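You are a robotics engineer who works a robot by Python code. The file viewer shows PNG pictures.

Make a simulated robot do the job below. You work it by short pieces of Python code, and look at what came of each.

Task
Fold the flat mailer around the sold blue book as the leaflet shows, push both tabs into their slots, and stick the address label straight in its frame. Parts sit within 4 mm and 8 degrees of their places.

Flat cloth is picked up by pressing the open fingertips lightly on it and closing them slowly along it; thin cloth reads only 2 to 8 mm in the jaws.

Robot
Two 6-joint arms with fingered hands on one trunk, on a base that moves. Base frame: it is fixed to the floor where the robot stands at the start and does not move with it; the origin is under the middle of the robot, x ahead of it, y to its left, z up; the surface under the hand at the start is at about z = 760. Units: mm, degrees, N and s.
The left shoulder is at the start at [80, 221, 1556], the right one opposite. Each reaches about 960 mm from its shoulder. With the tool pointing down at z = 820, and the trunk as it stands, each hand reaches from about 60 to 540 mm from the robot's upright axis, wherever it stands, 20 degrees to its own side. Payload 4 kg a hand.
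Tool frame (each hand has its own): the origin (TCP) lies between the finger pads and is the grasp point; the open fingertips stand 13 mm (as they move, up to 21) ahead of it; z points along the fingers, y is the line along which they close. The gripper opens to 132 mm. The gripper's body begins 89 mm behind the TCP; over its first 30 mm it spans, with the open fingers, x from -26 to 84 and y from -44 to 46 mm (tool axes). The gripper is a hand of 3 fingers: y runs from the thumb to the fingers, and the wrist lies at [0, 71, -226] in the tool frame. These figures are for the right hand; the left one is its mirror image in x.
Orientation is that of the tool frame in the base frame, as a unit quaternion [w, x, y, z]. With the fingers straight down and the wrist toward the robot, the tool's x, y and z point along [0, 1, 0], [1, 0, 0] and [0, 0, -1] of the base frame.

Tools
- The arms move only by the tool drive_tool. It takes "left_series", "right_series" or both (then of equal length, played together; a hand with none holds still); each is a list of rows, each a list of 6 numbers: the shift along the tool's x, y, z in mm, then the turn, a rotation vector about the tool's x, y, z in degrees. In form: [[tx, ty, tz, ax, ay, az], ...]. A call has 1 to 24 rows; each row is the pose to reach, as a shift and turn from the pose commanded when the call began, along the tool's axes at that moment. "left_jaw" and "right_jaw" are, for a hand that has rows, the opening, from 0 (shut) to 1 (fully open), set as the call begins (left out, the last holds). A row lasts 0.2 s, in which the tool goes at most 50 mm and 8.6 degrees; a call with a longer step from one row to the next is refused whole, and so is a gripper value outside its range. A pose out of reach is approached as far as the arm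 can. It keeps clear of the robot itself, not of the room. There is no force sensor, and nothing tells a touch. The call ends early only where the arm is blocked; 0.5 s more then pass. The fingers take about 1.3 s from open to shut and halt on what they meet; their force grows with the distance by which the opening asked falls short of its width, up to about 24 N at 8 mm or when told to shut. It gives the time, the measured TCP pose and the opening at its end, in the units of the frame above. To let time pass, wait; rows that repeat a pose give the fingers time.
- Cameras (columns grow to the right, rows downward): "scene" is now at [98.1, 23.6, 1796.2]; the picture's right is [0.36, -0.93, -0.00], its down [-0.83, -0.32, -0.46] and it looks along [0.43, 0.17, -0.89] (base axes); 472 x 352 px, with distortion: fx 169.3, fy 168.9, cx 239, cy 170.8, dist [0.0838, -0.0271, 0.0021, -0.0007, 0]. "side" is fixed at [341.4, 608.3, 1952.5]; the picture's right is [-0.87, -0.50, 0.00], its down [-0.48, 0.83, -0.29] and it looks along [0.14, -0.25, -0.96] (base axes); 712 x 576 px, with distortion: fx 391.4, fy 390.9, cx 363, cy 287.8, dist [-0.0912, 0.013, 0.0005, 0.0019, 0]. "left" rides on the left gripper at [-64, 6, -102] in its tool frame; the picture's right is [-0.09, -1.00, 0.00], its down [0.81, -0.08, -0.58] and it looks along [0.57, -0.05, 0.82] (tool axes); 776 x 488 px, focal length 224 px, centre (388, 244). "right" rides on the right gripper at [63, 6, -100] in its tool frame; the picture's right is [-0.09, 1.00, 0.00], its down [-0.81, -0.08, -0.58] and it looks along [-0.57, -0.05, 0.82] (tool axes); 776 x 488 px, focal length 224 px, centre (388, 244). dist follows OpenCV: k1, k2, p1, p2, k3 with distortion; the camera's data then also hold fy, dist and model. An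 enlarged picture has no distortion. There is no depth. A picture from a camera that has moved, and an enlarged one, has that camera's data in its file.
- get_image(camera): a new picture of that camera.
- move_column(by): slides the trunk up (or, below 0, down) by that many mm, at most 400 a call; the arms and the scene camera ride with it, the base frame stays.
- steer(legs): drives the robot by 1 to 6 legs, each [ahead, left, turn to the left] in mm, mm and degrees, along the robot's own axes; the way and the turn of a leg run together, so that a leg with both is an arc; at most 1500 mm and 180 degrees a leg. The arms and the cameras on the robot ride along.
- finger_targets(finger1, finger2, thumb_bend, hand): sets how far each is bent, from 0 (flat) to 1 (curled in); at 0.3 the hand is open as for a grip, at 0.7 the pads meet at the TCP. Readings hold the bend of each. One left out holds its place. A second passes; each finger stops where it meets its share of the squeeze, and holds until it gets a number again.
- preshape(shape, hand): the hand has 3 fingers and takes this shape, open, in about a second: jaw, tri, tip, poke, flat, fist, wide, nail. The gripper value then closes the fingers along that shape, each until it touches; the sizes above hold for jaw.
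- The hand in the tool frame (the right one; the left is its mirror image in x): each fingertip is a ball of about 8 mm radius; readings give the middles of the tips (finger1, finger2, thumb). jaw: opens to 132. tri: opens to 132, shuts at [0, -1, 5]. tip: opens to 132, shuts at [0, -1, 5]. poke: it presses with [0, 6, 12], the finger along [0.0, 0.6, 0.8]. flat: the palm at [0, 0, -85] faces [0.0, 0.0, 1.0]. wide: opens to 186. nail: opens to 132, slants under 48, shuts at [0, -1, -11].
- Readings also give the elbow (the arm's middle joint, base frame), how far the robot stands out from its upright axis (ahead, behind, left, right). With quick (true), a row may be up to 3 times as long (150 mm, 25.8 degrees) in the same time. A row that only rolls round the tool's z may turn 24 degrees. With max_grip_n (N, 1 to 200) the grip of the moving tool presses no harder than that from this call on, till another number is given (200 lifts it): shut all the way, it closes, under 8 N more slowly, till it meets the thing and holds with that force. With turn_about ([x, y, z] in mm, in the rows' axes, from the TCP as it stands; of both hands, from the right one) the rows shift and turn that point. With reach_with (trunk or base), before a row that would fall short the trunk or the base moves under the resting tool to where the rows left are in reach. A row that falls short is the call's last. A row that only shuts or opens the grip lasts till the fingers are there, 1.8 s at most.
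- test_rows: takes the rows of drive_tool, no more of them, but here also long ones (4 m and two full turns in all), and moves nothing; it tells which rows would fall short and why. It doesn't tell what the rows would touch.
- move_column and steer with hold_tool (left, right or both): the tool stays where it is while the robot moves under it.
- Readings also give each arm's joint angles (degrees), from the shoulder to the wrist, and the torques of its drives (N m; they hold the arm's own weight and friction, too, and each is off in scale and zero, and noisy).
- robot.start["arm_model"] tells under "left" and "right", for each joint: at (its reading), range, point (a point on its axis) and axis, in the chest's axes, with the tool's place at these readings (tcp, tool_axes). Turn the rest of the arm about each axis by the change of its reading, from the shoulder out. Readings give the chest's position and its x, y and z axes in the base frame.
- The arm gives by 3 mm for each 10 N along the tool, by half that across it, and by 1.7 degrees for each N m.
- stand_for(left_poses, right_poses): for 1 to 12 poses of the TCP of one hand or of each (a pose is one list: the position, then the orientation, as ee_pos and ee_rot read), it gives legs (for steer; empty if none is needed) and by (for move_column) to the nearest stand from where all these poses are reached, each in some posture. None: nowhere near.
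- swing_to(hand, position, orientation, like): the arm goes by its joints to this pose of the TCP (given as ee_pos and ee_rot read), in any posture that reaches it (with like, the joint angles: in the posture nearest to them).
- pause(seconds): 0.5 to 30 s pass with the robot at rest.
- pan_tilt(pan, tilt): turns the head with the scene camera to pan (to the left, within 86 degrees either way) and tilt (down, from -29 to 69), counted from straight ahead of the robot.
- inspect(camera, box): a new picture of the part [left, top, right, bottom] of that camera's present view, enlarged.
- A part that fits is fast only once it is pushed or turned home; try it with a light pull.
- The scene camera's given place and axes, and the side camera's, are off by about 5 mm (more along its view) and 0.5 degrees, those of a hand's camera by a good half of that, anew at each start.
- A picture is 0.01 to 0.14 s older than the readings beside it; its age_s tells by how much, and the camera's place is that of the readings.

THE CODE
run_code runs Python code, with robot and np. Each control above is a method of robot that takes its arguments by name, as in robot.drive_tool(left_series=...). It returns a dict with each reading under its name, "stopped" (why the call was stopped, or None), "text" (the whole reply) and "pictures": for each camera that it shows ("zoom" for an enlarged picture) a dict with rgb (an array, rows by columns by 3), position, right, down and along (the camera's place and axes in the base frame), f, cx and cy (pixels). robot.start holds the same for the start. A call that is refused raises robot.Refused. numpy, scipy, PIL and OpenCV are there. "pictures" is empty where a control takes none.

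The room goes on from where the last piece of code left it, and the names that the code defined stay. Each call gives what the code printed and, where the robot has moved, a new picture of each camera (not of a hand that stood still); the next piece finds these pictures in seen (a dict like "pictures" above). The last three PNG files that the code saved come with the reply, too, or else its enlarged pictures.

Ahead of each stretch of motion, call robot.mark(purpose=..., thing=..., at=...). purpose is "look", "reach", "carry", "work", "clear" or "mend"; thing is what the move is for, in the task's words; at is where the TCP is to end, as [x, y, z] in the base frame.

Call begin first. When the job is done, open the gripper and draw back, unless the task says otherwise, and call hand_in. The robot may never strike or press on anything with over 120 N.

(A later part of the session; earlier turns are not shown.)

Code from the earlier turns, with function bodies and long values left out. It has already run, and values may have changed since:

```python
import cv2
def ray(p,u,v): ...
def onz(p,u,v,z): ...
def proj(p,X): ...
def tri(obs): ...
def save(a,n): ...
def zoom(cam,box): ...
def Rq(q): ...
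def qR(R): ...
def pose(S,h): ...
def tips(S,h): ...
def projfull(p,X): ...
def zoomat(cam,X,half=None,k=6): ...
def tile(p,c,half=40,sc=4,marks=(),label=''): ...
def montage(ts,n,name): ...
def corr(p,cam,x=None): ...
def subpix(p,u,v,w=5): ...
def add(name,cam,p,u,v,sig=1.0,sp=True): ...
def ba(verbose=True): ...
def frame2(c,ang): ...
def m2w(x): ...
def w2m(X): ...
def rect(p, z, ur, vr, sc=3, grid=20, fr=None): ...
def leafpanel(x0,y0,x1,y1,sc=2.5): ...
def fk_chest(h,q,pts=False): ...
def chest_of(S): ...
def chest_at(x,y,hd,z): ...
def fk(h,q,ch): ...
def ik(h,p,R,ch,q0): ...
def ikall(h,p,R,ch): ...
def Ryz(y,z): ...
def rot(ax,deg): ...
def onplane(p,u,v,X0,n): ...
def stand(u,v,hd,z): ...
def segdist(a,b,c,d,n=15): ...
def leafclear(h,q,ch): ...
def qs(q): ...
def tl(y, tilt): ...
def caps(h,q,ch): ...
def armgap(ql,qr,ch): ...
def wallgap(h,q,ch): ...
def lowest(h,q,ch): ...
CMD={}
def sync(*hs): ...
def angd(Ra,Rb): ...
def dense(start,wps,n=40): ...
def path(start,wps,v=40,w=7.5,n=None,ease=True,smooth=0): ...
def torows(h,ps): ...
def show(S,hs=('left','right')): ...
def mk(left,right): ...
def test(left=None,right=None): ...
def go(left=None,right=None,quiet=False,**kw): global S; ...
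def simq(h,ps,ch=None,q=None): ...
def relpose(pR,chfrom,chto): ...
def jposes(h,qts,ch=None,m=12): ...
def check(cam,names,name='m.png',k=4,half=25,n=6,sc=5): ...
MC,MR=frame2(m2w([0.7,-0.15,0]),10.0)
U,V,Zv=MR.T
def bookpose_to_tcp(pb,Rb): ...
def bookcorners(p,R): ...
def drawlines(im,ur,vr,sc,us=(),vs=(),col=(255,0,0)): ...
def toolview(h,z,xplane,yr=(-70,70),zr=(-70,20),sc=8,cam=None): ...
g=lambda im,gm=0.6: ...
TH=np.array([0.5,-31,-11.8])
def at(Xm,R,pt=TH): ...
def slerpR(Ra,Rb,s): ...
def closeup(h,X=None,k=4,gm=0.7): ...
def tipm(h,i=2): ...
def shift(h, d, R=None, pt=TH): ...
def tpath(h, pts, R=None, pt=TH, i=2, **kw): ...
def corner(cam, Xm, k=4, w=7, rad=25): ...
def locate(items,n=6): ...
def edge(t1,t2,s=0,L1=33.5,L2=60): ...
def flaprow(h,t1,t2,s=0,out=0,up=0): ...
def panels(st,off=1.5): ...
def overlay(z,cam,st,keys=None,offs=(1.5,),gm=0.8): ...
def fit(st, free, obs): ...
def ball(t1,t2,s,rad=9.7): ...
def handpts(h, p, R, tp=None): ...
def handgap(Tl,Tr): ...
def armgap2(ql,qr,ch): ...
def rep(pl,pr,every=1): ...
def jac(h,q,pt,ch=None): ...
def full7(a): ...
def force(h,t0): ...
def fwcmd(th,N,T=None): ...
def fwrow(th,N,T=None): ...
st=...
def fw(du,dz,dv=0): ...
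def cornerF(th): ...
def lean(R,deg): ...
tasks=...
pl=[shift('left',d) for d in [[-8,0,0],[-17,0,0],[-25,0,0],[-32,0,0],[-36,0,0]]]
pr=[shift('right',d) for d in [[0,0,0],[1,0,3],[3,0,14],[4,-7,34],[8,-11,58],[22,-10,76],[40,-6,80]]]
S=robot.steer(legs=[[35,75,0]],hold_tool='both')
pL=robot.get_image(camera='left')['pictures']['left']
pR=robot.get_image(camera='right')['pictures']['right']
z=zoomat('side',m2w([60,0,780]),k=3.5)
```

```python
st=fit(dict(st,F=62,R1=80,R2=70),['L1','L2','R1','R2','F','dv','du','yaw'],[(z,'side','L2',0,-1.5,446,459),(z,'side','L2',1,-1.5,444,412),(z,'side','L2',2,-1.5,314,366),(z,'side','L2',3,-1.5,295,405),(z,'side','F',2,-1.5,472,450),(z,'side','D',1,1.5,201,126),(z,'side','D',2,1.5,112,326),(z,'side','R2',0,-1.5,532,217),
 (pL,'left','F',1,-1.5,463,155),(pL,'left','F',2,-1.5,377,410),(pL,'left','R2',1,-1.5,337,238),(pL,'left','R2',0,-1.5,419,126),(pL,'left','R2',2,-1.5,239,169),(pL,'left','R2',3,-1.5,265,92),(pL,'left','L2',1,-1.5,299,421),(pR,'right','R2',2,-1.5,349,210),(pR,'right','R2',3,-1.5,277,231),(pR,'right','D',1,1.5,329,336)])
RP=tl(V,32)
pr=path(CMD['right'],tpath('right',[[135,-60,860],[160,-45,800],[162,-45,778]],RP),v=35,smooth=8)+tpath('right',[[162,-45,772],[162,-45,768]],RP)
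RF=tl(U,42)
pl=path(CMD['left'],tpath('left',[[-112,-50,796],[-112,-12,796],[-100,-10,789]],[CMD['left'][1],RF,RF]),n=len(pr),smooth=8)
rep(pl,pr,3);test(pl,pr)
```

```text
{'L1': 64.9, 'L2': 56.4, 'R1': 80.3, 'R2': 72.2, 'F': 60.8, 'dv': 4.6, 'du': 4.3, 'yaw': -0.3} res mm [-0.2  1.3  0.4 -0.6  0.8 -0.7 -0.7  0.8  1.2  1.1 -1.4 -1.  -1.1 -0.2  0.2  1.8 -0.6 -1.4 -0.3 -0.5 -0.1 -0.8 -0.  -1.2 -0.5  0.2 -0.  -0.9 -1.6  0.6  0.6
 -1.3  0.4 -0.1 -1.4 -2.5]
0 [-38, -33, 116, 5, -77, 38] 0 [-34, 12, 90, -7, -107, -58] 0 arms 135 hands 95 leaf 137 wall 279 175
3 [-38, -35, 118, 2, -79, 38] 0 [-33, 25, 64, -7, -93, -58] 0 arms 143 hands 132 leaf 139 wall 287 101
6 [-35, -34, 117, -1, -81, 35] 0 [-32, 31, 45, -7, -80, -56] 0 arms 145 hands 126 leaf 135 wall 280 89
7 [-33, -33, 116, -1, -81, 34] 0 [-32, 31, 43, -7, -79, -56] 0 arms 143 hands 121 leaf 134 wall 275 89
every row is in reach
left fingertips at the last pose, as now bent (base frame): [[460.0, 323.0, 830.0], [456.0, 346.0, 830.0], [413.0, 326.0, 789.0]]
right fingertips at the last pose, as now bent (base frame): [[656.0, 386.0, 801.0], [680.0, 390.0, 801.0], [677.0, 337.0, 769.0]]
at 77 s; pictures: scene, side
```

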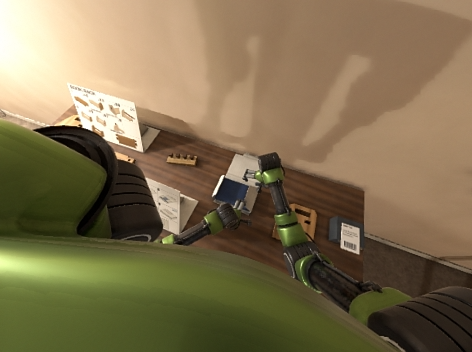

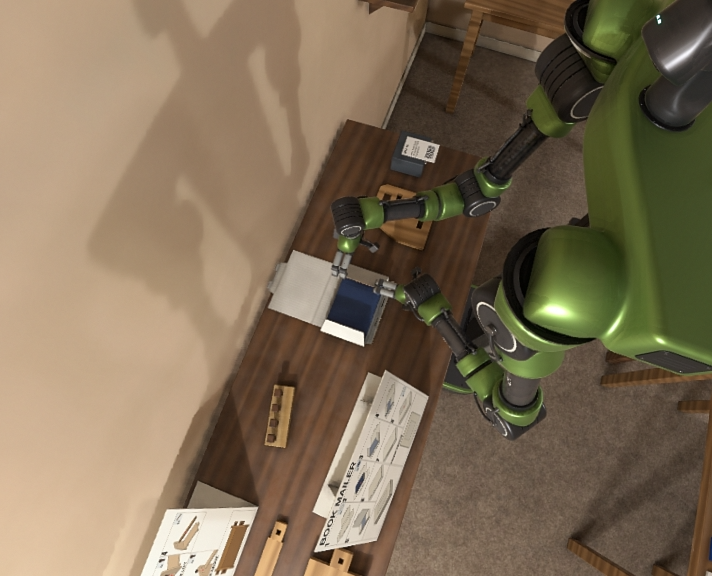

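```python
robot.mark(purpose="work",thing="front wall of the mailer",at=m2w([-40,-10,800]).tolist())
pl2=pl+tpath('left',[[-93,-10,788],[-85,-10,789],[-77,-10,790],[-71,-10,790]],RF)
go(pl2,pr)
for h in ['left','right']: print(h,tipm(h),S[h+'_joint torques'])
save(zoom('left',[300,90,520,420])['rgb'],'a.png')
z=zoomat('side',m2w([0,0,780]),k=6);save(z['rgb'],'b.png')
```

```text
left m [-43.9  -7.6 802.3] err [-5.2  1.9  0.3] ang 0.5 w 45.2 q [-29, -31, 115, -1, -83, 30] tips [[-11.6, 30.4, -10.5], [12.0, 29.5, -11.6], [1.0, -31.6, -12.0]]
right m [163.1 -12.3 777.5] err [ 1.1 -0.2  1.9] ang 0.3 w 43.0 q [-33, 30, 46, -7, -80, -56] tips [[11.8, 28.7, -10.7], [-12.5, 29.5, -11.3], [0.0, -30.3, -11.5]]
t 79.7 stopped None chest [162.9, 148.8, 1432.1] base [163.6, 149.7, 9.8]
left [-75.5  -6.7 790.3] [-0.54, 2.56, -0.41, 8.2, -1.05, 1.68, 0.01]
right [163.1 -44.1 771.3] [-1.44, 14.61, -0.75, 1.87, -0.2, -0.03, 0.31]
at 80 s; pictures: scene, right, left, side, a.png, b.png
```

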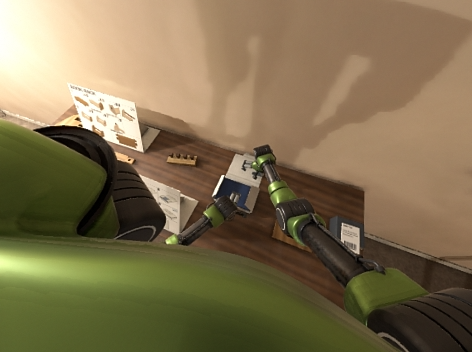

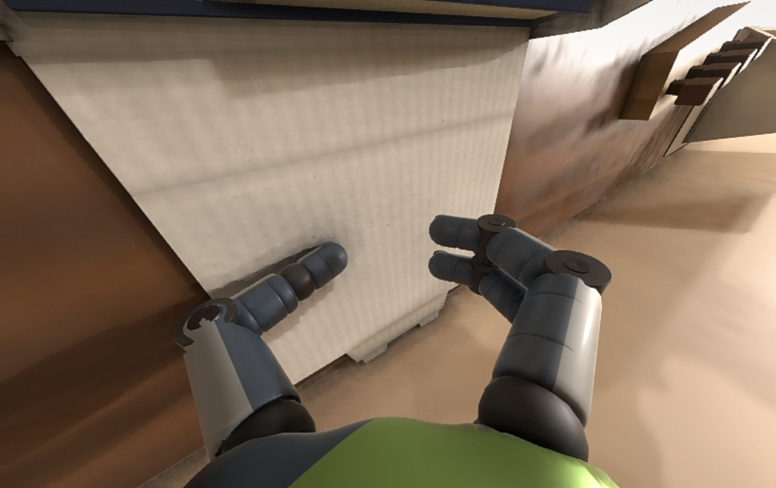

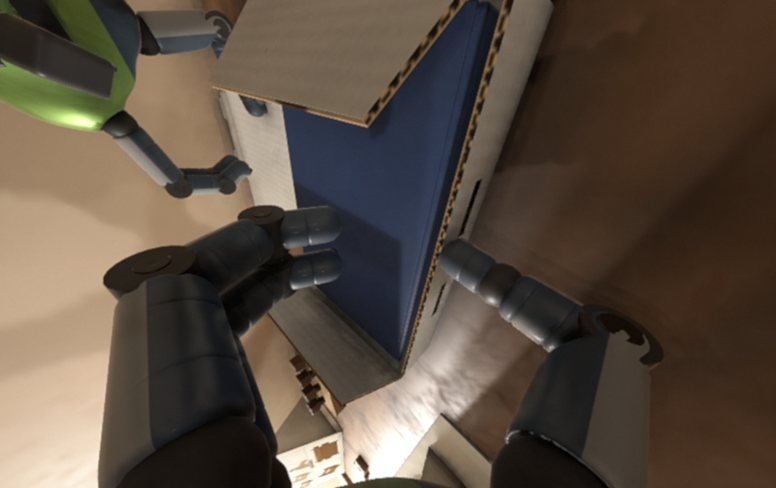

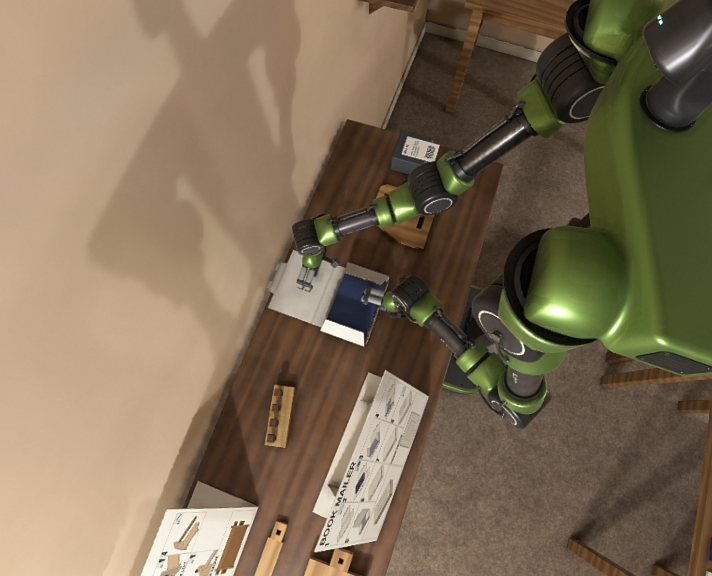

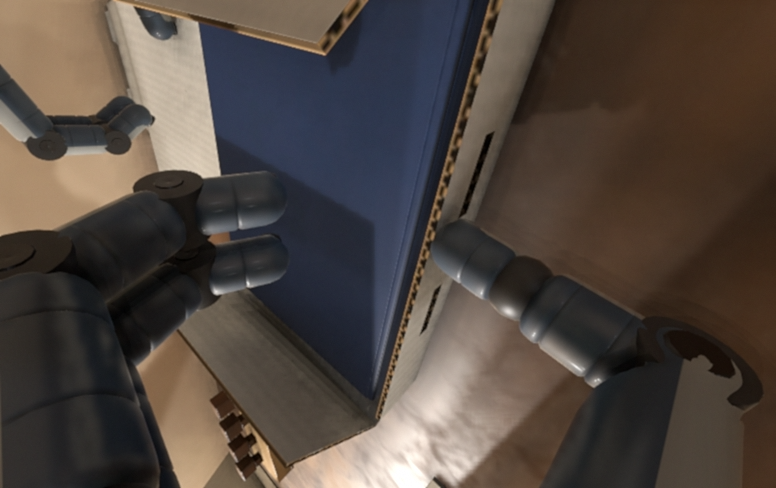

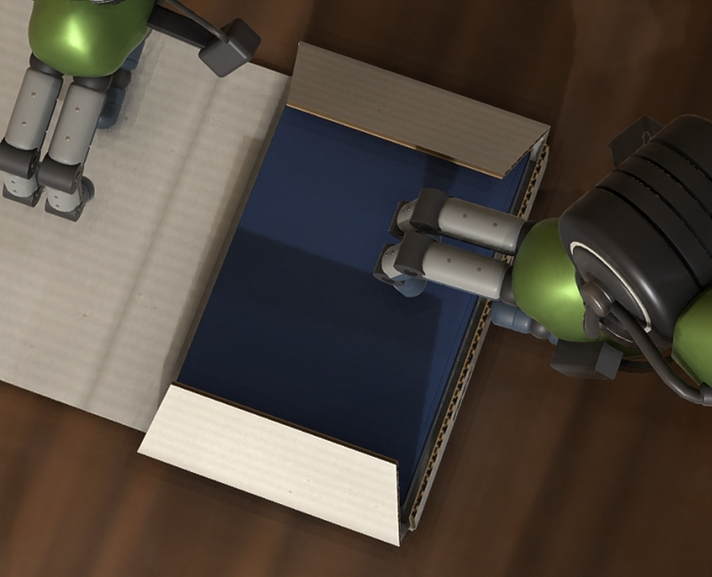

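```python
go([shift('left',[0,0,0]),shift('left',[3,0,0]),shift('left',[6.5,0,0])],[shift('right',[0,0,-2.5])])
for h in ['left','right']: print(h,tipm(h),S[h+'_joint torques'])
z=zoomat('side',m2w([0,0,780]),k=6);save(z['rgb'],'b.png')
```

```text
left m [-40.7  -8.8 803. ] err [-8.5  0.6  1. ] ang 0.7 w 44.8 q [-28, -30, 115, -1, -84, 29] tips [[-11.6, 30.4, -10.5], [12.0, 29.5, -11.6], [1.0, -31.6, -12.0]]
right m [163.1 -12.5 777.4] err [ 1.1 -0.4  4.3] ang 0.5 w 42.6 q [-33, 30, 46, -7, -80, -56] tips [[11.8, 28.7, -10.7], [-12.5, 29.5, -11.3], [0.2, -30.1, -12.4]]
t 80.9 stopped None chest [163.1, 147.7, 1431.6] base [163.7, 149.7, 9.8]
left [-72.3  -7.9 791.1] [1.72, 4.96, -0.65, 9.35, -1.77, 2.6, 0.01]
right [162.9 -44.6 772.1] [-2.2, 13.0, -0.74, 0.69, 0.08, -0.44, 0.18]
at 81 s; pictures: scene, left, side, b.png
```

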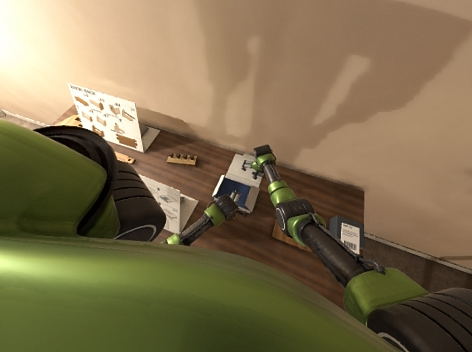

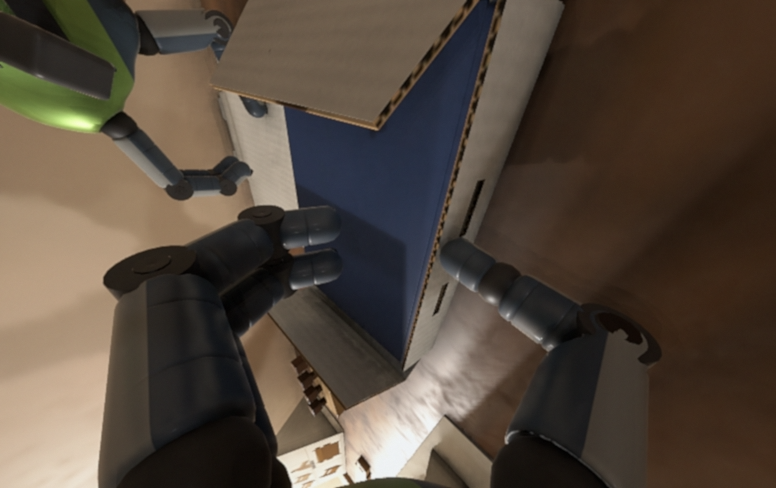

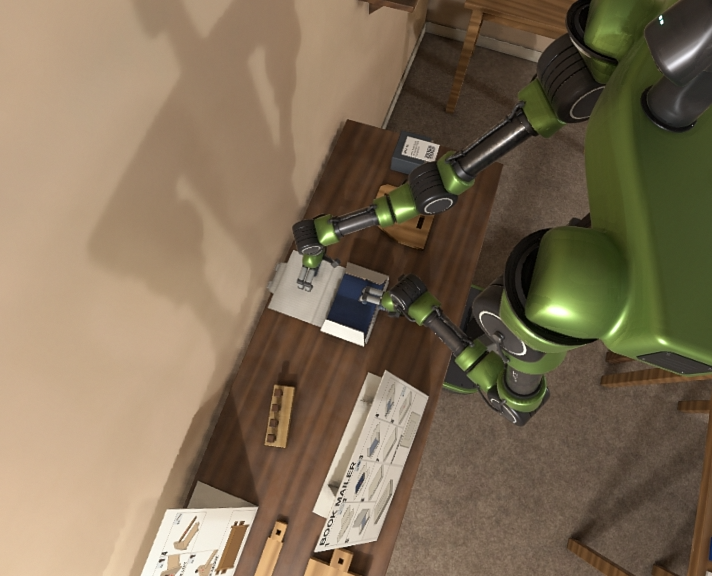

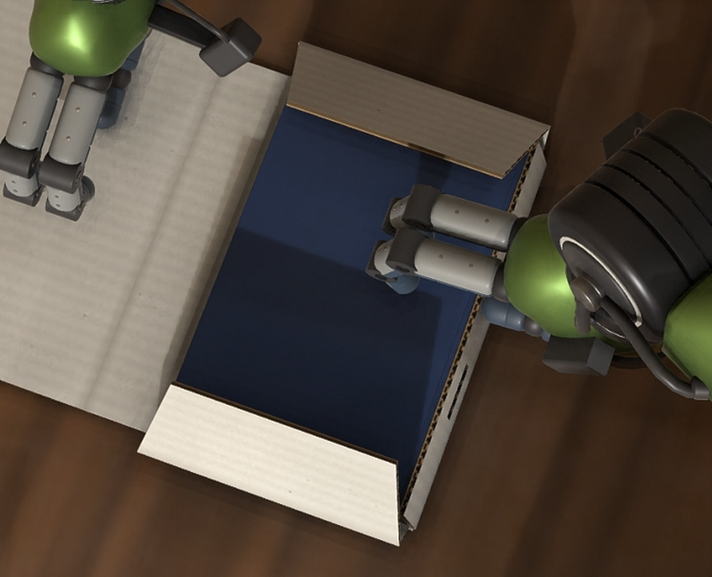

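```python
RL=tl(-V,42);RR=tl(V,42);R0=CMD['left'][1]
wl=tpath('left',[[-112,-8,797],[-95,15,870],[20,70,895],[170,115,860],[215,121,782]],[R0,slerpR(R0,RL,.2),slerpR(R0,RL,.65),slerpR(R0,RL,.95),RL])
pl=path(CMD['left'],wl,v=42,smooth=8)
wr=tpath('right',[[165,-48,795],[205,-100,797],[215,-113,783]],[CMD['right'][1],RR,RR])
pr=[CMD['right']]*3+path(CMD['right'],wr,n=8,smooth=8)
rep(pl,pr,2);test(pl,pr)
```

```text
0 [-30, -31, 116, -1, -83, 31] 0 [-32, 32, 41, -7, -78, -56] 0 arms 134 hands 106 leaf 132 wall 260 89
2 [-23, -36, 126, 0, -88, 12] 0 [-32, 32, 41, -7, -78, -56] 0 arms 156 hands 122 leaf 129 wall 271 89
4 [-7, -32, 129, 1, -95, -18] 0 [-32, 30, 48, -7, -83, -58] 0 arms 161 hands 115 leaf 98 wall 249 85
6 [3, -24, 126, 1, -101, -43] 0 [-27, 29, 50, -3, -81, -63] 0 arms 201 hands 132 leaf 88 wall 222 67
8 [9, -14, 120, 2, -105, -62] 0 [-22, 29, 49, 2, -78, -69] 0 arms 246 hands 150 leaf 68 wall 196 49
10 [12, -1, 106, 2, -104, -80] 0 [-20, 32, 42, 2, -74, -71] 0 arms 266 hands 138 leaf 41 wall 147 37
12 [12, 13, 84, 2, -98, -96] 0 [-20, 32, 42, 2, -74, -71] 0 arms 267 hands 123 leaf 41 wall 93 37
14 [12, 24, 58, 2, -83, -101] 0 [-20, 32, 42, 2, -74, -71] 0 arms 278 hands 112 leaf 66 wall 39 37
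15 [12, 28, 49, 2, -78, -102] 0 [-20, 32, 42, 2, -74, -71] 0 arms 276 hands 112 leaf 81 wall 27 37
every row is in reach
left fingertips at the last pose, as now bent (base frame): [[704.0, 462.0, 821.0], [727.0, 467.0, 822.0], [708.0, 511.0, 781.0]]
right fingertips at the last pose, as now bent (base frame): [[720.0, 321.0, 818.0], [744.0, 325.0, 818.0], [740.0, 279.0, 779.0]]
at 81 s; pictures: scene, side
```

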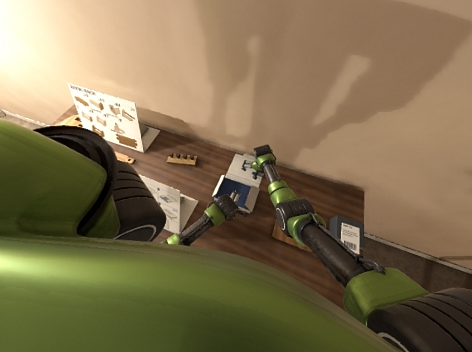

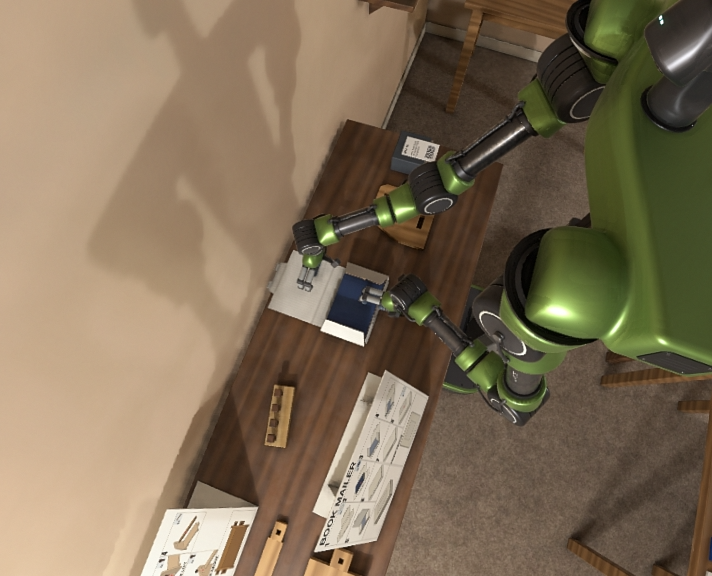

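```python
def apath(pts,R,pt=TH): return [at(x,R[k] if isinstance(R,list) else R,pt) for k,x in enumerate(pts)]
wl=apath([[-110,-8,797],[-95,15,872],[20,70,897],[170,115,860],[214,122,782]],[R0,slerpR(R0,RL,.2),slerpR(R0,RL,.65),slerpR(R0,RL,.95),RL])
pl=path(CMD['left'],wl,v=42,smooth=8)
wr=apath([[165,-48,795],[205,-100,797],[214,-114,783]],[CMD['right'][1],RR,RR])
pr=[CMD['right']]*3+path(CMD['right'],wr,n=9,smooth=8)
robot.mark(purpose="reach",thing="lid of the mailer",at=pl[-1][0].tolist())
go(pl,pr)
T0L=np.array(S['left_joint torques']);T0R=np.array(S['right_joint torques'])
print(tipm('left'),tipm('right'))
o=locate([('lidR',[262,-101,763],['right','scene']),('lidL',[263.5,106.5,763],['left','scene'])],4)
z=zoomat('side',m2w([0,0,780]),k=6);save(z['rgb'],'b.png')
```

```text
left m [213.5  92.1 792.9] err [ 0.   1.1 -1.1] ang 0.3 w 44.2 q [13, 24, 57, 2, -81, -103] tips [[-11.6, 30.4, -10.5], [12.0, 29.5, -11.6], [0.1, -30.6, -12.4]]
right m [215.8 -83.2 795.2] err [ 1.3 -0.1  0.2] ang 0.3 w 42.9 q [-20, 29, 49, 2, -77, -71] tips [[11.8, 28.7, -10.7], [-12.5, 29.5, -11.3], [-0.4, -31.1, -11.8]]
t 85.2 stopped None chest [167.9, 150.4, 1431.3] base [163.7, 149.7, 9.8]
[213.5 123.2 781.6] [ 216.2 -114.3  783.3]
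lidR [ 280.6 -107.1  758.4] [array([-9.8, 49.2]), array([-10.8,   6.5])]
lidL [255.  108.2 767.2] [array([  0.2, -14.1]), array([-0.6, -2.8])]
at 85 s; pictures: scene, right, left, side, loc.png, b.png
```

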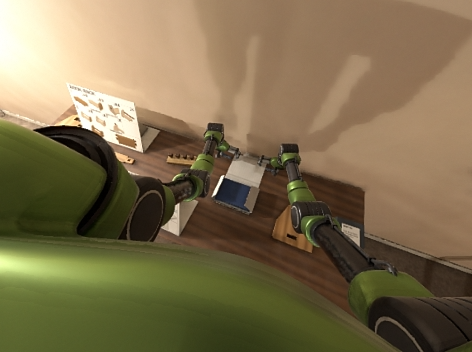

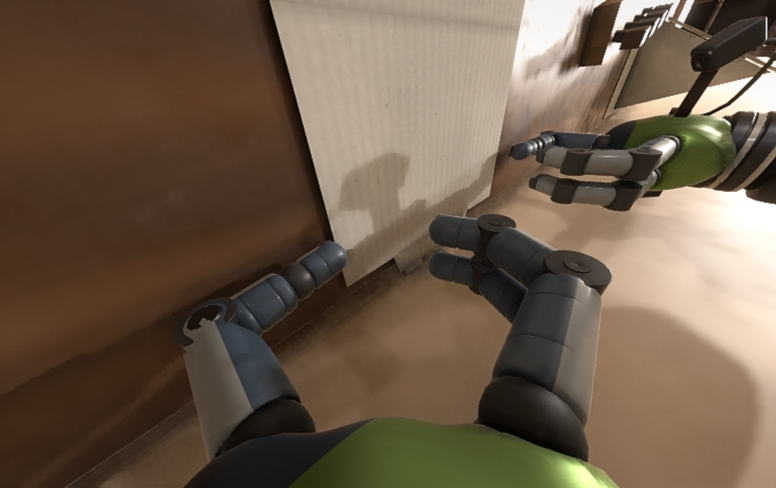

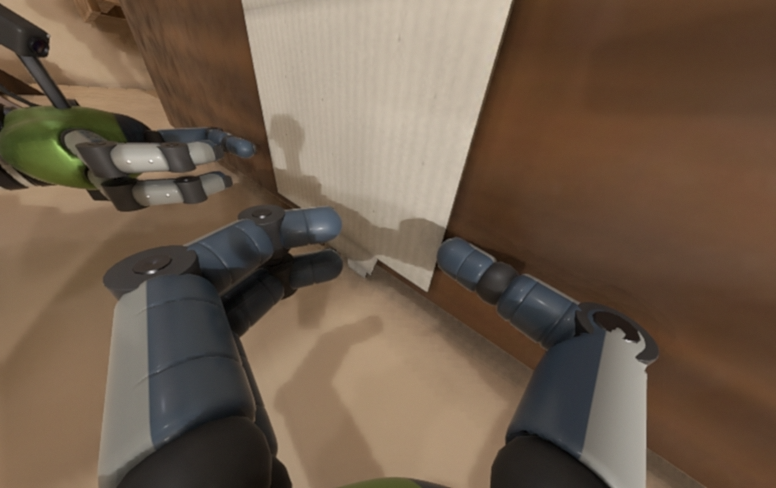

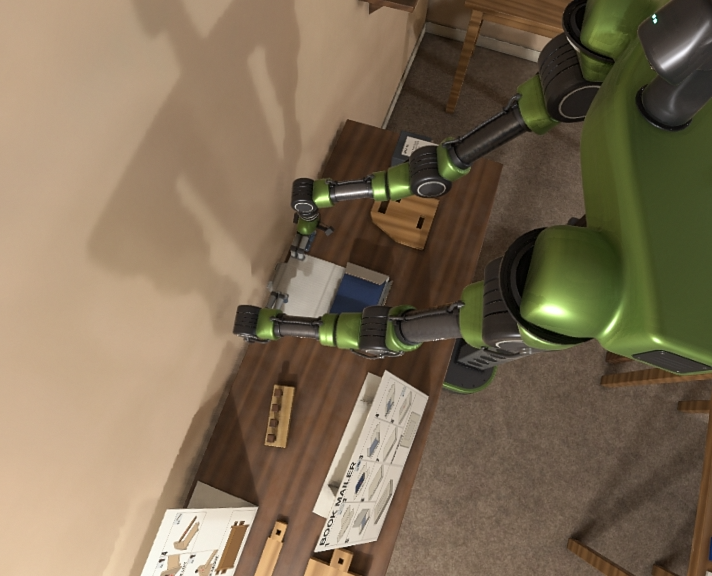

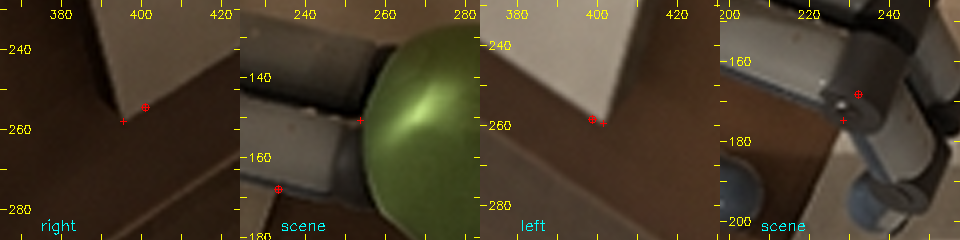

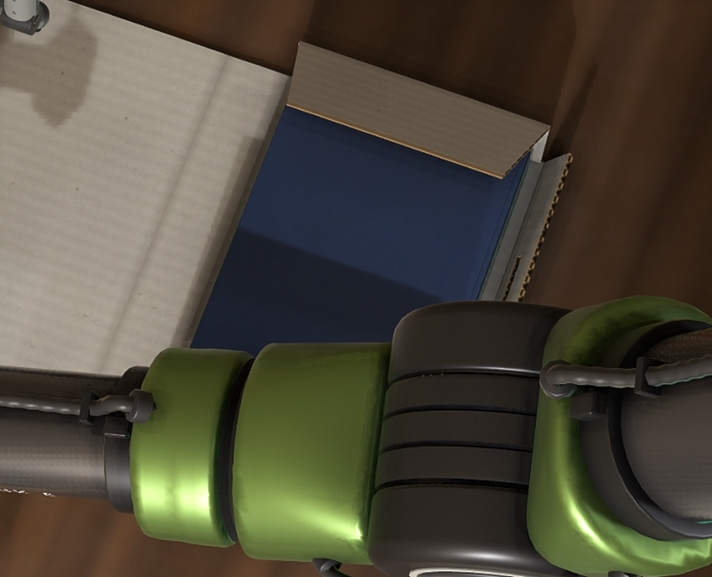

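```python
robot.mark(purpose="work",thing="lid of the mailer",at=m2w([214,80,780]).tolist())
pl=tpath('left',[[214,121,774],[214,120,768.3],[214,117,767.5],[214,113,767.5],[214,109.5,767.5]])
pr=tpath('right',[[214,-114,775],[214,-114,769],[214,-111,767.8],[214,-107,767.8],[214,-103.5,767.8]])
go(pl,pr)
for h,t0 in [('left',T0L),('right',T0R)]: print(h,tipm(h),S[h+'_joint torques'],force(h,t0))
save(np.hstack([closeup('left'),closeup('right')]),'a.png')
def lidpt(t1,t2,s,n=0,du=4.3):
    a,b=np.radians(t1),np.radians(t1+t2)
    return np.array([72.3+du+37*np.cos(a)+s*np.cos(b)+n*np.sin(b),761.5+37*np.sin(a)+s*np.sin(b)-n*np.cos(b)])
NT=TH+np.array([0,8.5*np.sin(np.radians(40))-7.5*np.cos(np.radians(40)),8.5*np.cos(np.radians(40))+7.5*np.sin(np.radians(40))])
print(NT,MR.T@RL@(NT-TH))
seqL=[(0.3,0.2,0),(1,.7,0),(2.5,2,0),(5,4,0),(9,7,1),(14,11,3),(19,15,6),(24,19,9),(29,22,12),(35,24,15),(41,24,18),(46,24,21)]
pl=[];pr=[]
for a,b,ln in seqL:
    d=lidpt(a,b,100.5)-lidpt(0,0,100.5)
    pl.append(shift('left',[d[0],0,d[1]+1.3],lean(RL,ln),NT));pr.append(shift('right',[d[0],0,d[1]+1.3],lean(RR,ln),NT))
rep(pl,pr,3)
```

```text
left m [214.6  80.  781.8] err [0.7 2.6 1.9] ang 0.6 w 45.6 q [11, 24, 54, 2, -78, -101] tips [[-11.6, 30.4, -10.5], [12.0, 29.5, -11.6], [0.2, -32.9, -11.5]]
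right m [214.4 -74.3 781.6] err [ 2.2 -2.   2.1] ang 0.7 w 44.6 q [-21, 31, 44, 1, -74, -70] tips [[11.8, 28.7, -10.7], [-12.5, 29.5, -11.3], [-0.6, -32.8, -11.7]]
t 86.8 stopped None chest [166.6, 149.5, 1431.1] base [163.7, 149.7, 9.8]
left [214.7 112.2 768.6] [-4.68, 12.9, -1.09, 5.44, 1.93, -0.28, 0.07] [ 0.5 -8.8 -3.4]
right [ 214.9 -106.7  768.7] [-4.72, 18.17, -0.89, 2.74, 1.28, 0.51, 0.31] [ 0.1  7.  -2.1]
[  0.5 -31.3  -0.5] [-0.  -7.4 -8.6]
0 [11, 25, 52, 2, -78, -101] 0 [-21, 32, 41, 2, -72, -70] 0 arms 258 hands 90 leaf 71 wall 37 39
3 [11, 24, 57, 2, -82, -101] 0 [-21, 30, 48, 2, -77, -70] 0 arms 257 hands 90 leaf 67 wall 38 40
6 [12, 15, 79, 3, -88, -102] 0 [-23, 20, 72, 0, -85, -68] 0 arms 255 hands 90 leaf 43 wall 68 70
9 [14, 4, 98, 5, -88, -104] 0 [-26, 9, 92, -5, -87, -65] 0 arms 253 hands 90 leaf 28 wall 111 113
11 [16, -2, 106, 7, -84, -105] 0 [-29, 3, 100, -8, -84, -62] 0 arms 251 hands 90 leaf 33 wall 130 131
at 87 s; pictures: scene, right, left, side, a.png
```

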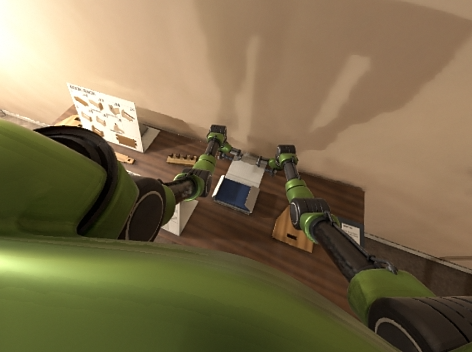

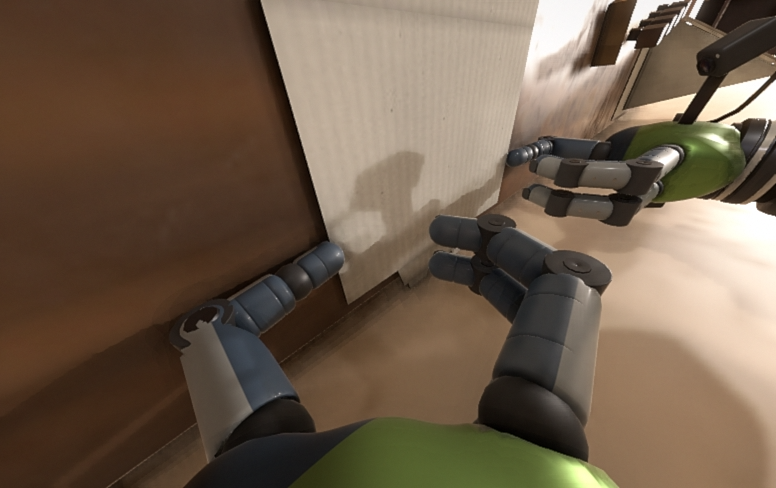

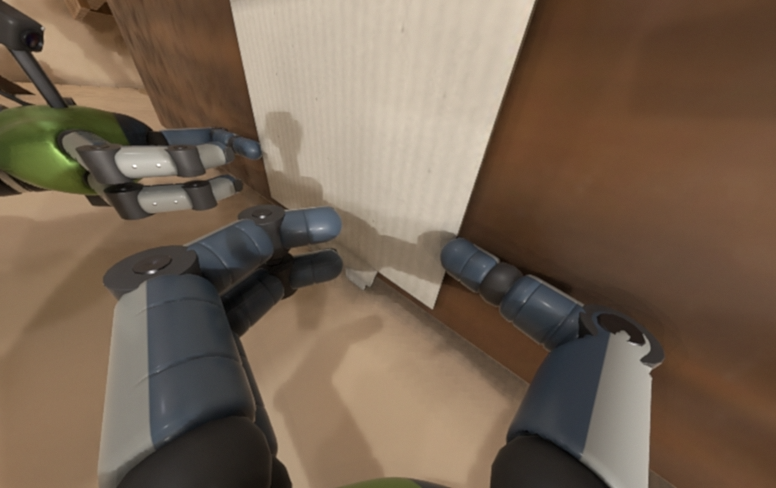

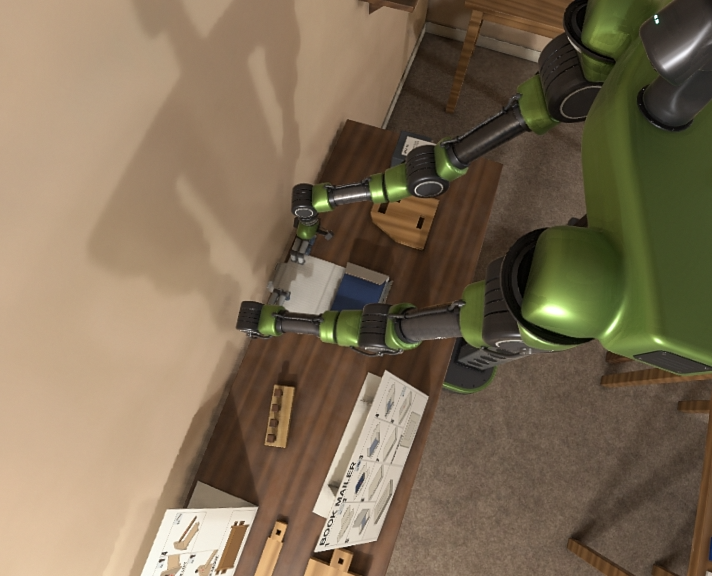

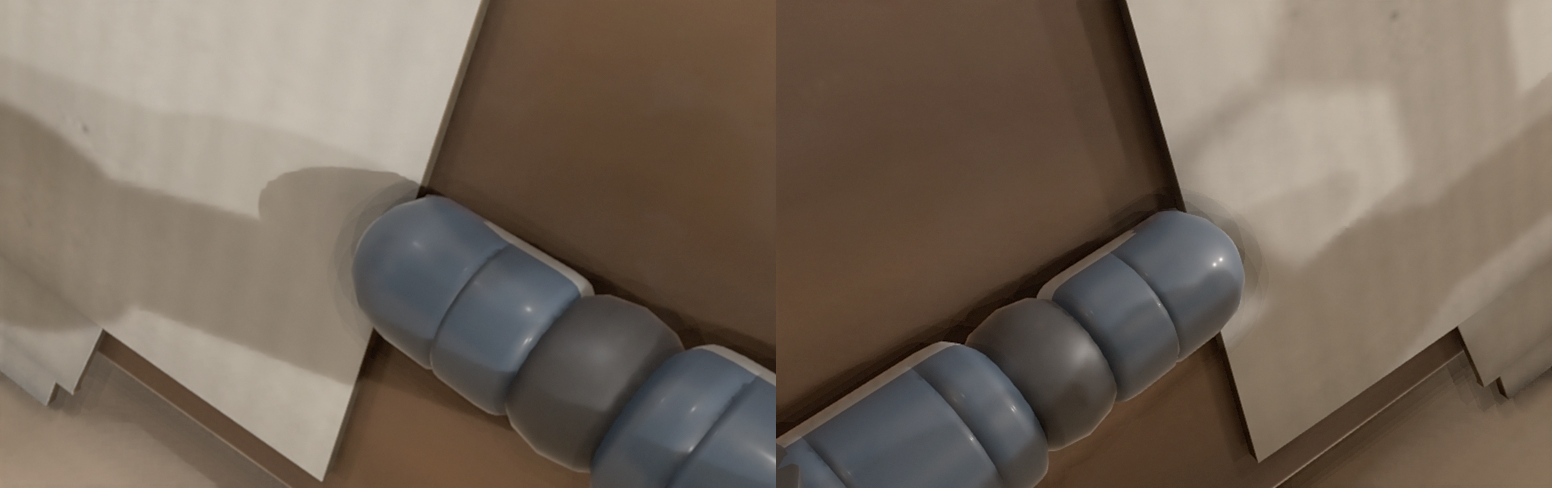

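```python
pl=[(p-V*0.8,R) for p,R in pl];pr=[(p+V*0.8,R) for p,R in pr]
robot.mark(purpose="work",thing="lid of the mailer",at=pl[-1][0].tolist())
go(pl,pr)
for h,t0 in [('left',T0L),('right',T0R)]: print(h,tipm(h),S[h+'_joint torques'])
z=zoomat('scene',m2w([50,0,810]),k=5);save(cv2.resize(z['rgb'],None,fx=2,fy=2,interpolation=cv2.INTER_CUBIC),'b.png')
```

```text
left m [128.6  80.5 900.2] err [-0.6  3.9 -0.5] ang 0.7 w 44.4 q [16, -3, 108, 7, -85, -105] tips [[-11.6, 30.4, -10.5], [12.0, 29.5, -11.6], [0.1, -31.5, -12.3]]
right m [129.1 -77.7 902.2] err [ 1.6 -6.2  1.6] ang 1.1 w 43.5 q [-29, 2, 102, -9, -85, -62] tips [[11.8, 28.7, -10.7], [-12.5, 29.5, -11.3], [0.1, -31.3, -12.0]]
t 89.9 stopped None chest [165.7, 149.4, 1431.7] base [163.7, 149.7, 9.8]
left [132.7 112.3 889.4] [-5.5, 6.44, -0.48, 8.3, 4.0, -0.08, 0.18]
right [ 132.9 -109.2  891.4] [-8.23, 12.0, -0.64, 4.58, 3.34, 1.64, 0.28]
at 90 s; pictures: scene, right, left, side, b.png
```

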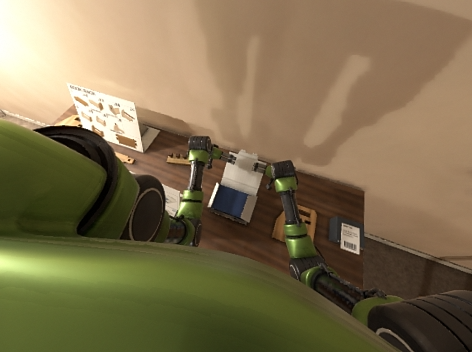

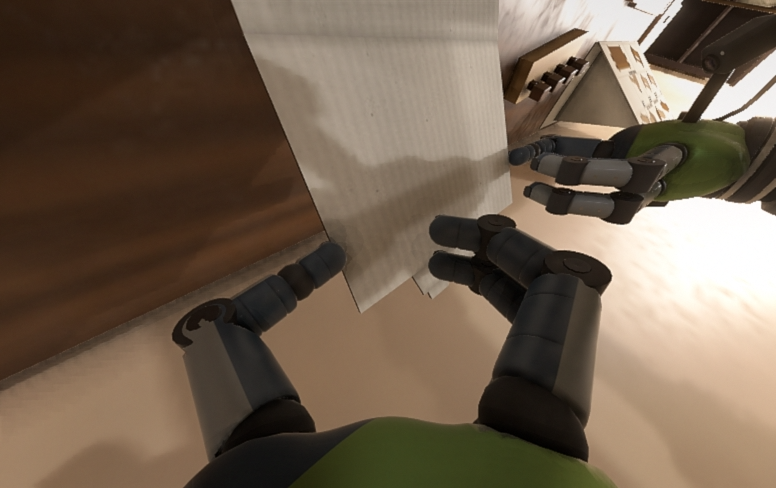

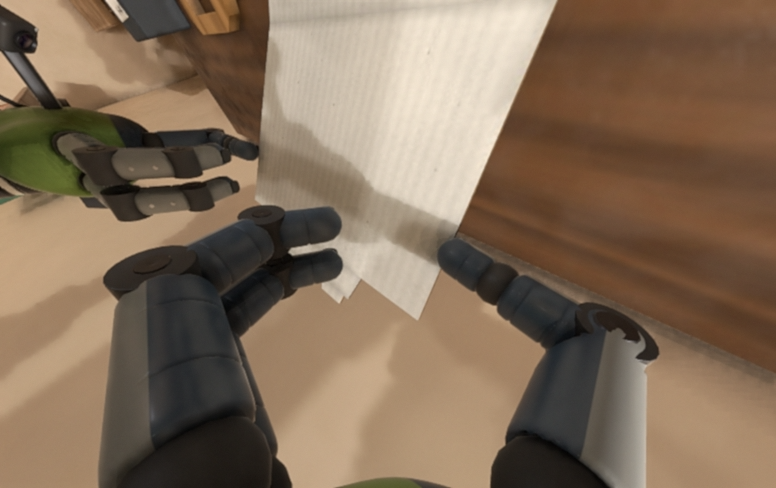

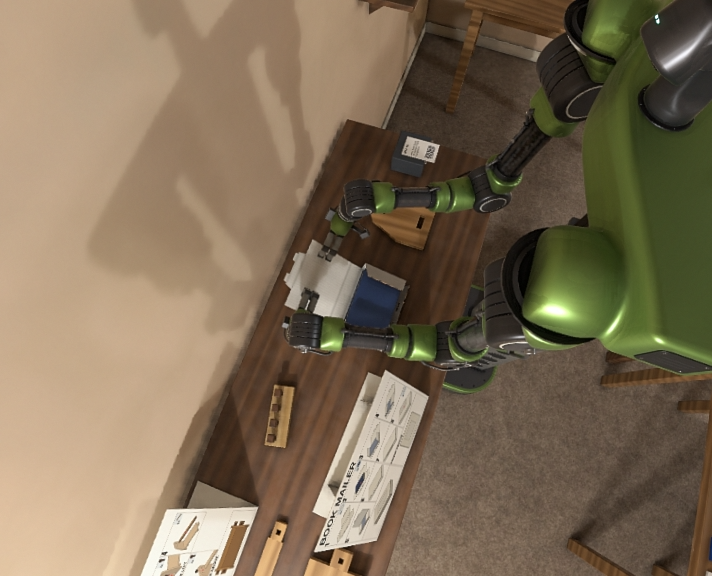

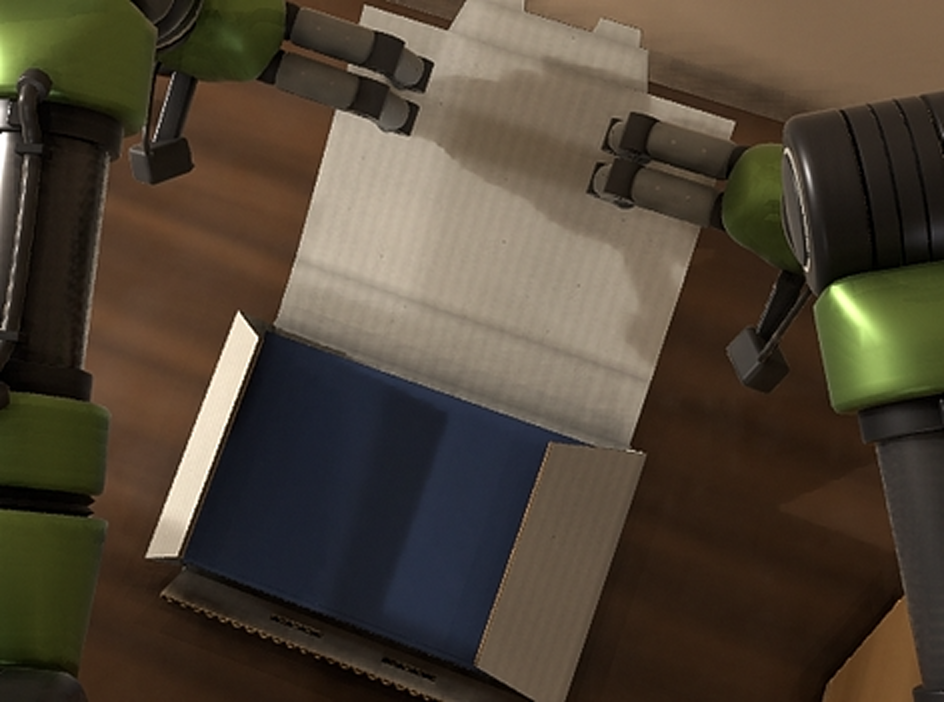

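```python
zs=zoomat('side',m2w([30,0,810]),k=4);save(zs['rgb'],'a.png')
zc_=zoomat('scene',m2w([10,0,810]),k=4);save(cv2.resize(zc_['rgb'],None,fx=2,fy=2,interpolation=cv2.INTER_CUBIC),'b.png')
```

```text
at 90 s; pictures: a.png, b.png
```

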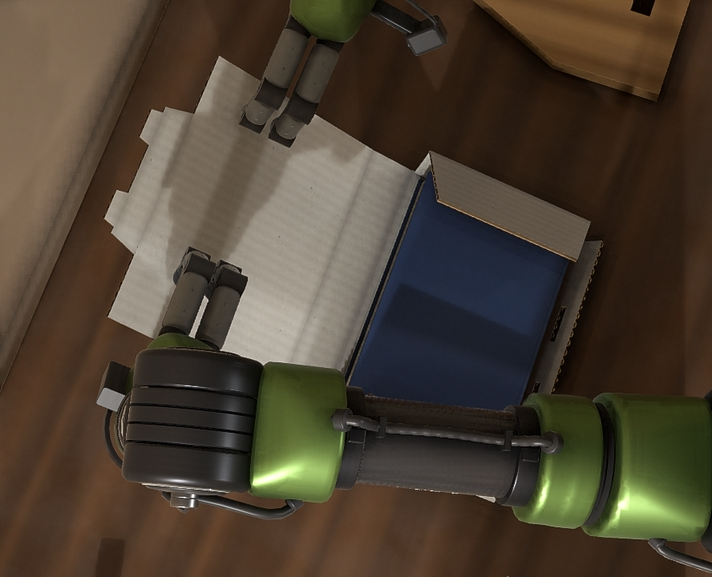

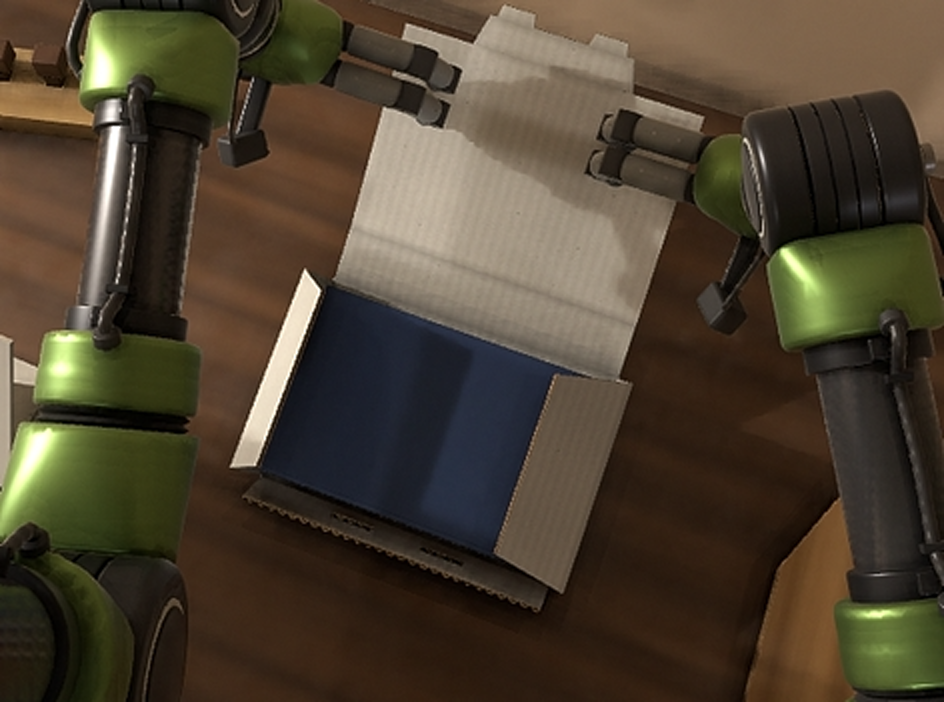

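```python
_panels0=panels
def panels(st,off=1.5):
    s0=dict(st,du=0,dv=0,yaw=0);o=_panels0(s0,off)
    piv=np.array([-72.3,0,760.]);Rp_=rot([0,1,0],-st.get('pit',0));Rz=rot([0,0,1],st['yaw'])
    bk=np.array([[a*64.5+st.get('ku',1.2),b*100+st.get('kv',0),791.0] for a,b in [(-1,-1),(-1,1),(1,1),(1,-1)]]);o['book']=bk
    return {k:((v-piv)@Rp_.T+piv)@Rz.T+[st['du'],st['dv'],0] for k,v in o.items()}
h2=lambda u,v:((u-0.5)/2,(v-0.5)/2)
ob=[(zs,'side','D',1,1.5,219,56),(zs,'side','D',2,1.5,107,316),(zs,'side','K',0,1.5,193,115),(zs,'side','K',1,1.5,165,108),(zs,'side','TL',2,1.5,104,218),(zs,'side','TR',1,1.5,152,109),(zs,'side','R2',3,-1.5,429,152),(zs,'side','R2',0,-1.5,591,222),(zs,'side','R2',1,-1.5,577,259),(zs,'side','R2',2,-1.5,438,200),(zs,'side','F',1,-1.5,603,241),(zs,'side','D',0,1.5,371,148),
 (zc_,'scene','D',2,1.5,*h2(407,23)),(zc_,'scene','D',1,1.5,*h2(704,117)),(zc_,'scene','R2',3,-1.5,*h2(632,382)),(zc_,'scene','R2',0,-1.5,*h2(561,594)),(zc_,'scene','R2',1,-1.5,*h2(497,553)),(zc_,'scene','R2',2,-1.5,*h2(555,375)),(zc_,'scene','F',1,-1.5,*h2(539,611)),(zc_,'scene','F',2,-1.5,*h2(243,499)),(zc_,'scene','L2',0,-1.5,*h2(229,468)),(zc_,'scene','L2',3,-1.5,*h2(305,268)),(zc_,'scene','book',2,1.5,*h2(329,285))]
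st=fit(dict(st,pit=15,du=-40,B=20,D=10,F=70,R1=66,R2=60,ku=1,kv=0),['pit','du','dv','yaw','B','D','F','R1','R2','L1','ku','kv'],ob)
save(np.hstack([overlay(zs,'side',st)[:576],cv2.resize(overlay(zc_,'scene',st),(774,576))]),'a.png')
```

```text
{'pit': 16.0, 'du': -40.7, 'dv': 0.2, 'yaw': 0.1, 'B': 6.2, 'D': 16.9, 'F': 69.0, 'R1': 77.3, 'R2': 62.0, 'L1': 67.9, 'ku': 0.7, 'kv': -1.0} res mm [-0.9 -0.1  0.4  0.4  0.3 -1.   0.2 -1.1  0.1  0.  -0.6  0.1  0.1 -1.1 -0.2 -0.7 -0.2 -0.4 -0.2 -1.1  0.1 -1.   0.2  1.6 -0.4  0.3  0.1  0.  -0.8  0.4 -0.3
 -0.  -1.9  0.2  0.4 -1.   0.4  0.8 -1.4 -0.6  0.1  0.  -0.2  0.5 -0.  -0. ]
at 90 s; pictures: a.png
```

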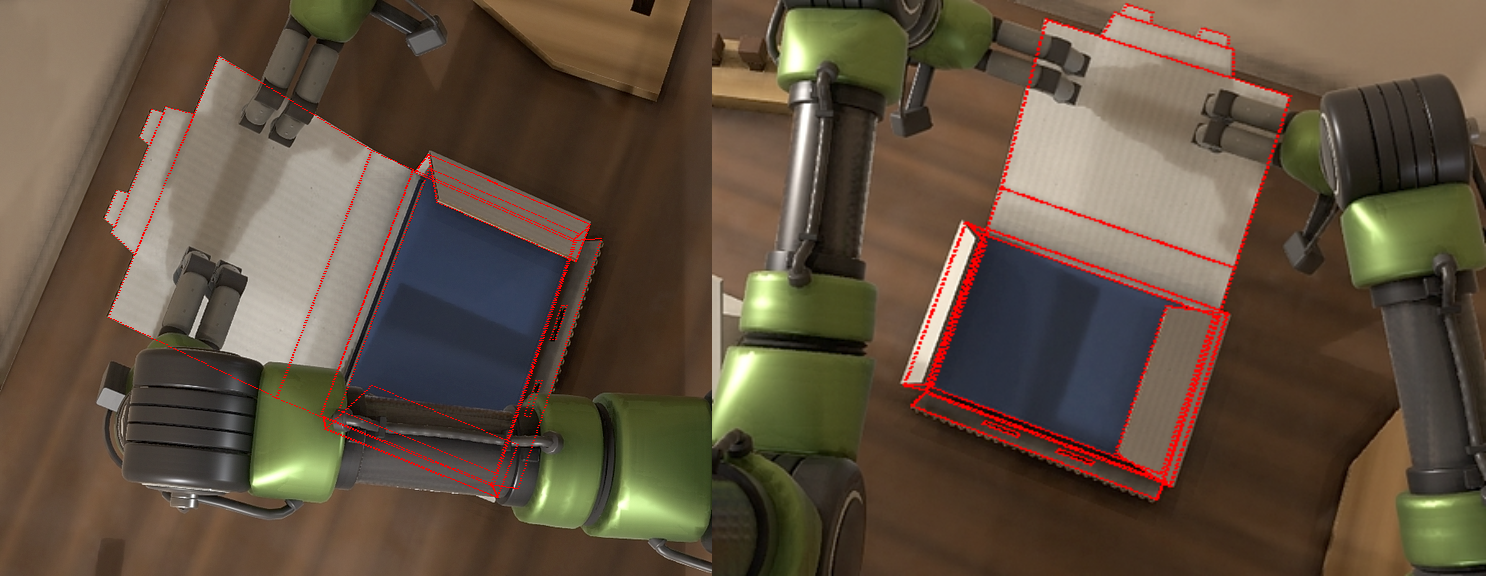

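```python
def clamppt(pit,B,D,du,s=100.5):
    a=np.radians([pit,pit+B,pit+B+D]);return np.array([du-72.3+144.6*np.cos(a[0])+37*np.cos(a[1])+s*np.cos(a[2]),761.5+144.6*np.sin(a[0])+37*np.sin(a[1])+s*np.sin(a[2])])
c0=clamppt(16,6.2,16.9,-40.7);print(c0)
p,R=pose(S,'left');print(w2m(p+R@NT))
pl=[];pr=[]
for pit,B,D,du,ln in [(14.5,6,16,-40.7,19),(11,6,14,-40,15),(7,6,12,-39,11),(3,6,10,-38,7),(0.5,5,7,-37,4),(0,2.5,3,-36,1),(0,0.6,0.6,-35,0)]:
    d=clamppt(pit,B,D,du)-c0
    pl.append(shift('left',[d[0],0,d[1]],lean(RL,ln),NT));pr.append(shift('right',[d[0],0,d[1]],lean(RR,ln),NT))
print(w2m(pl[-1][0]+pl[-1][1]@TH),w2m(pr[-1][0]+pr[-1][1]@TH))
rep(pl,pr,2)
```

```text
[138.2 878.7]
[136.3 104.3 881.4]
[173.6 107.5 775.6] [ 170.9 -102.4  775.1]
0 [15, -1, 104, 7, -85, -105] 0 [-28, 5, 97, -7, -84, -63] 0 arms 251 hands 89 leaf 30 wall 127 128
2 [13, 6, 90, 4, -86, -103] 0 [-25, 11, 84, -3, -84, -65] 0 arms 252 hands 89 leaf 28 wall 114 116
4 [12, 13, 75, 3, -85, -102] 0 [-23, 18, 68, 0, -82, -67] 0 arms 253 hands 89 leaf 35 wall 90 92
6 [12, 17, 65, 2, -83, -102] 0 [-22, 23, 57, 2, -79, -68] 0 arms 254 hands 89 leaf 43 wall 78 80
at 90 s; pictures: none, as the robot has not moved
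```

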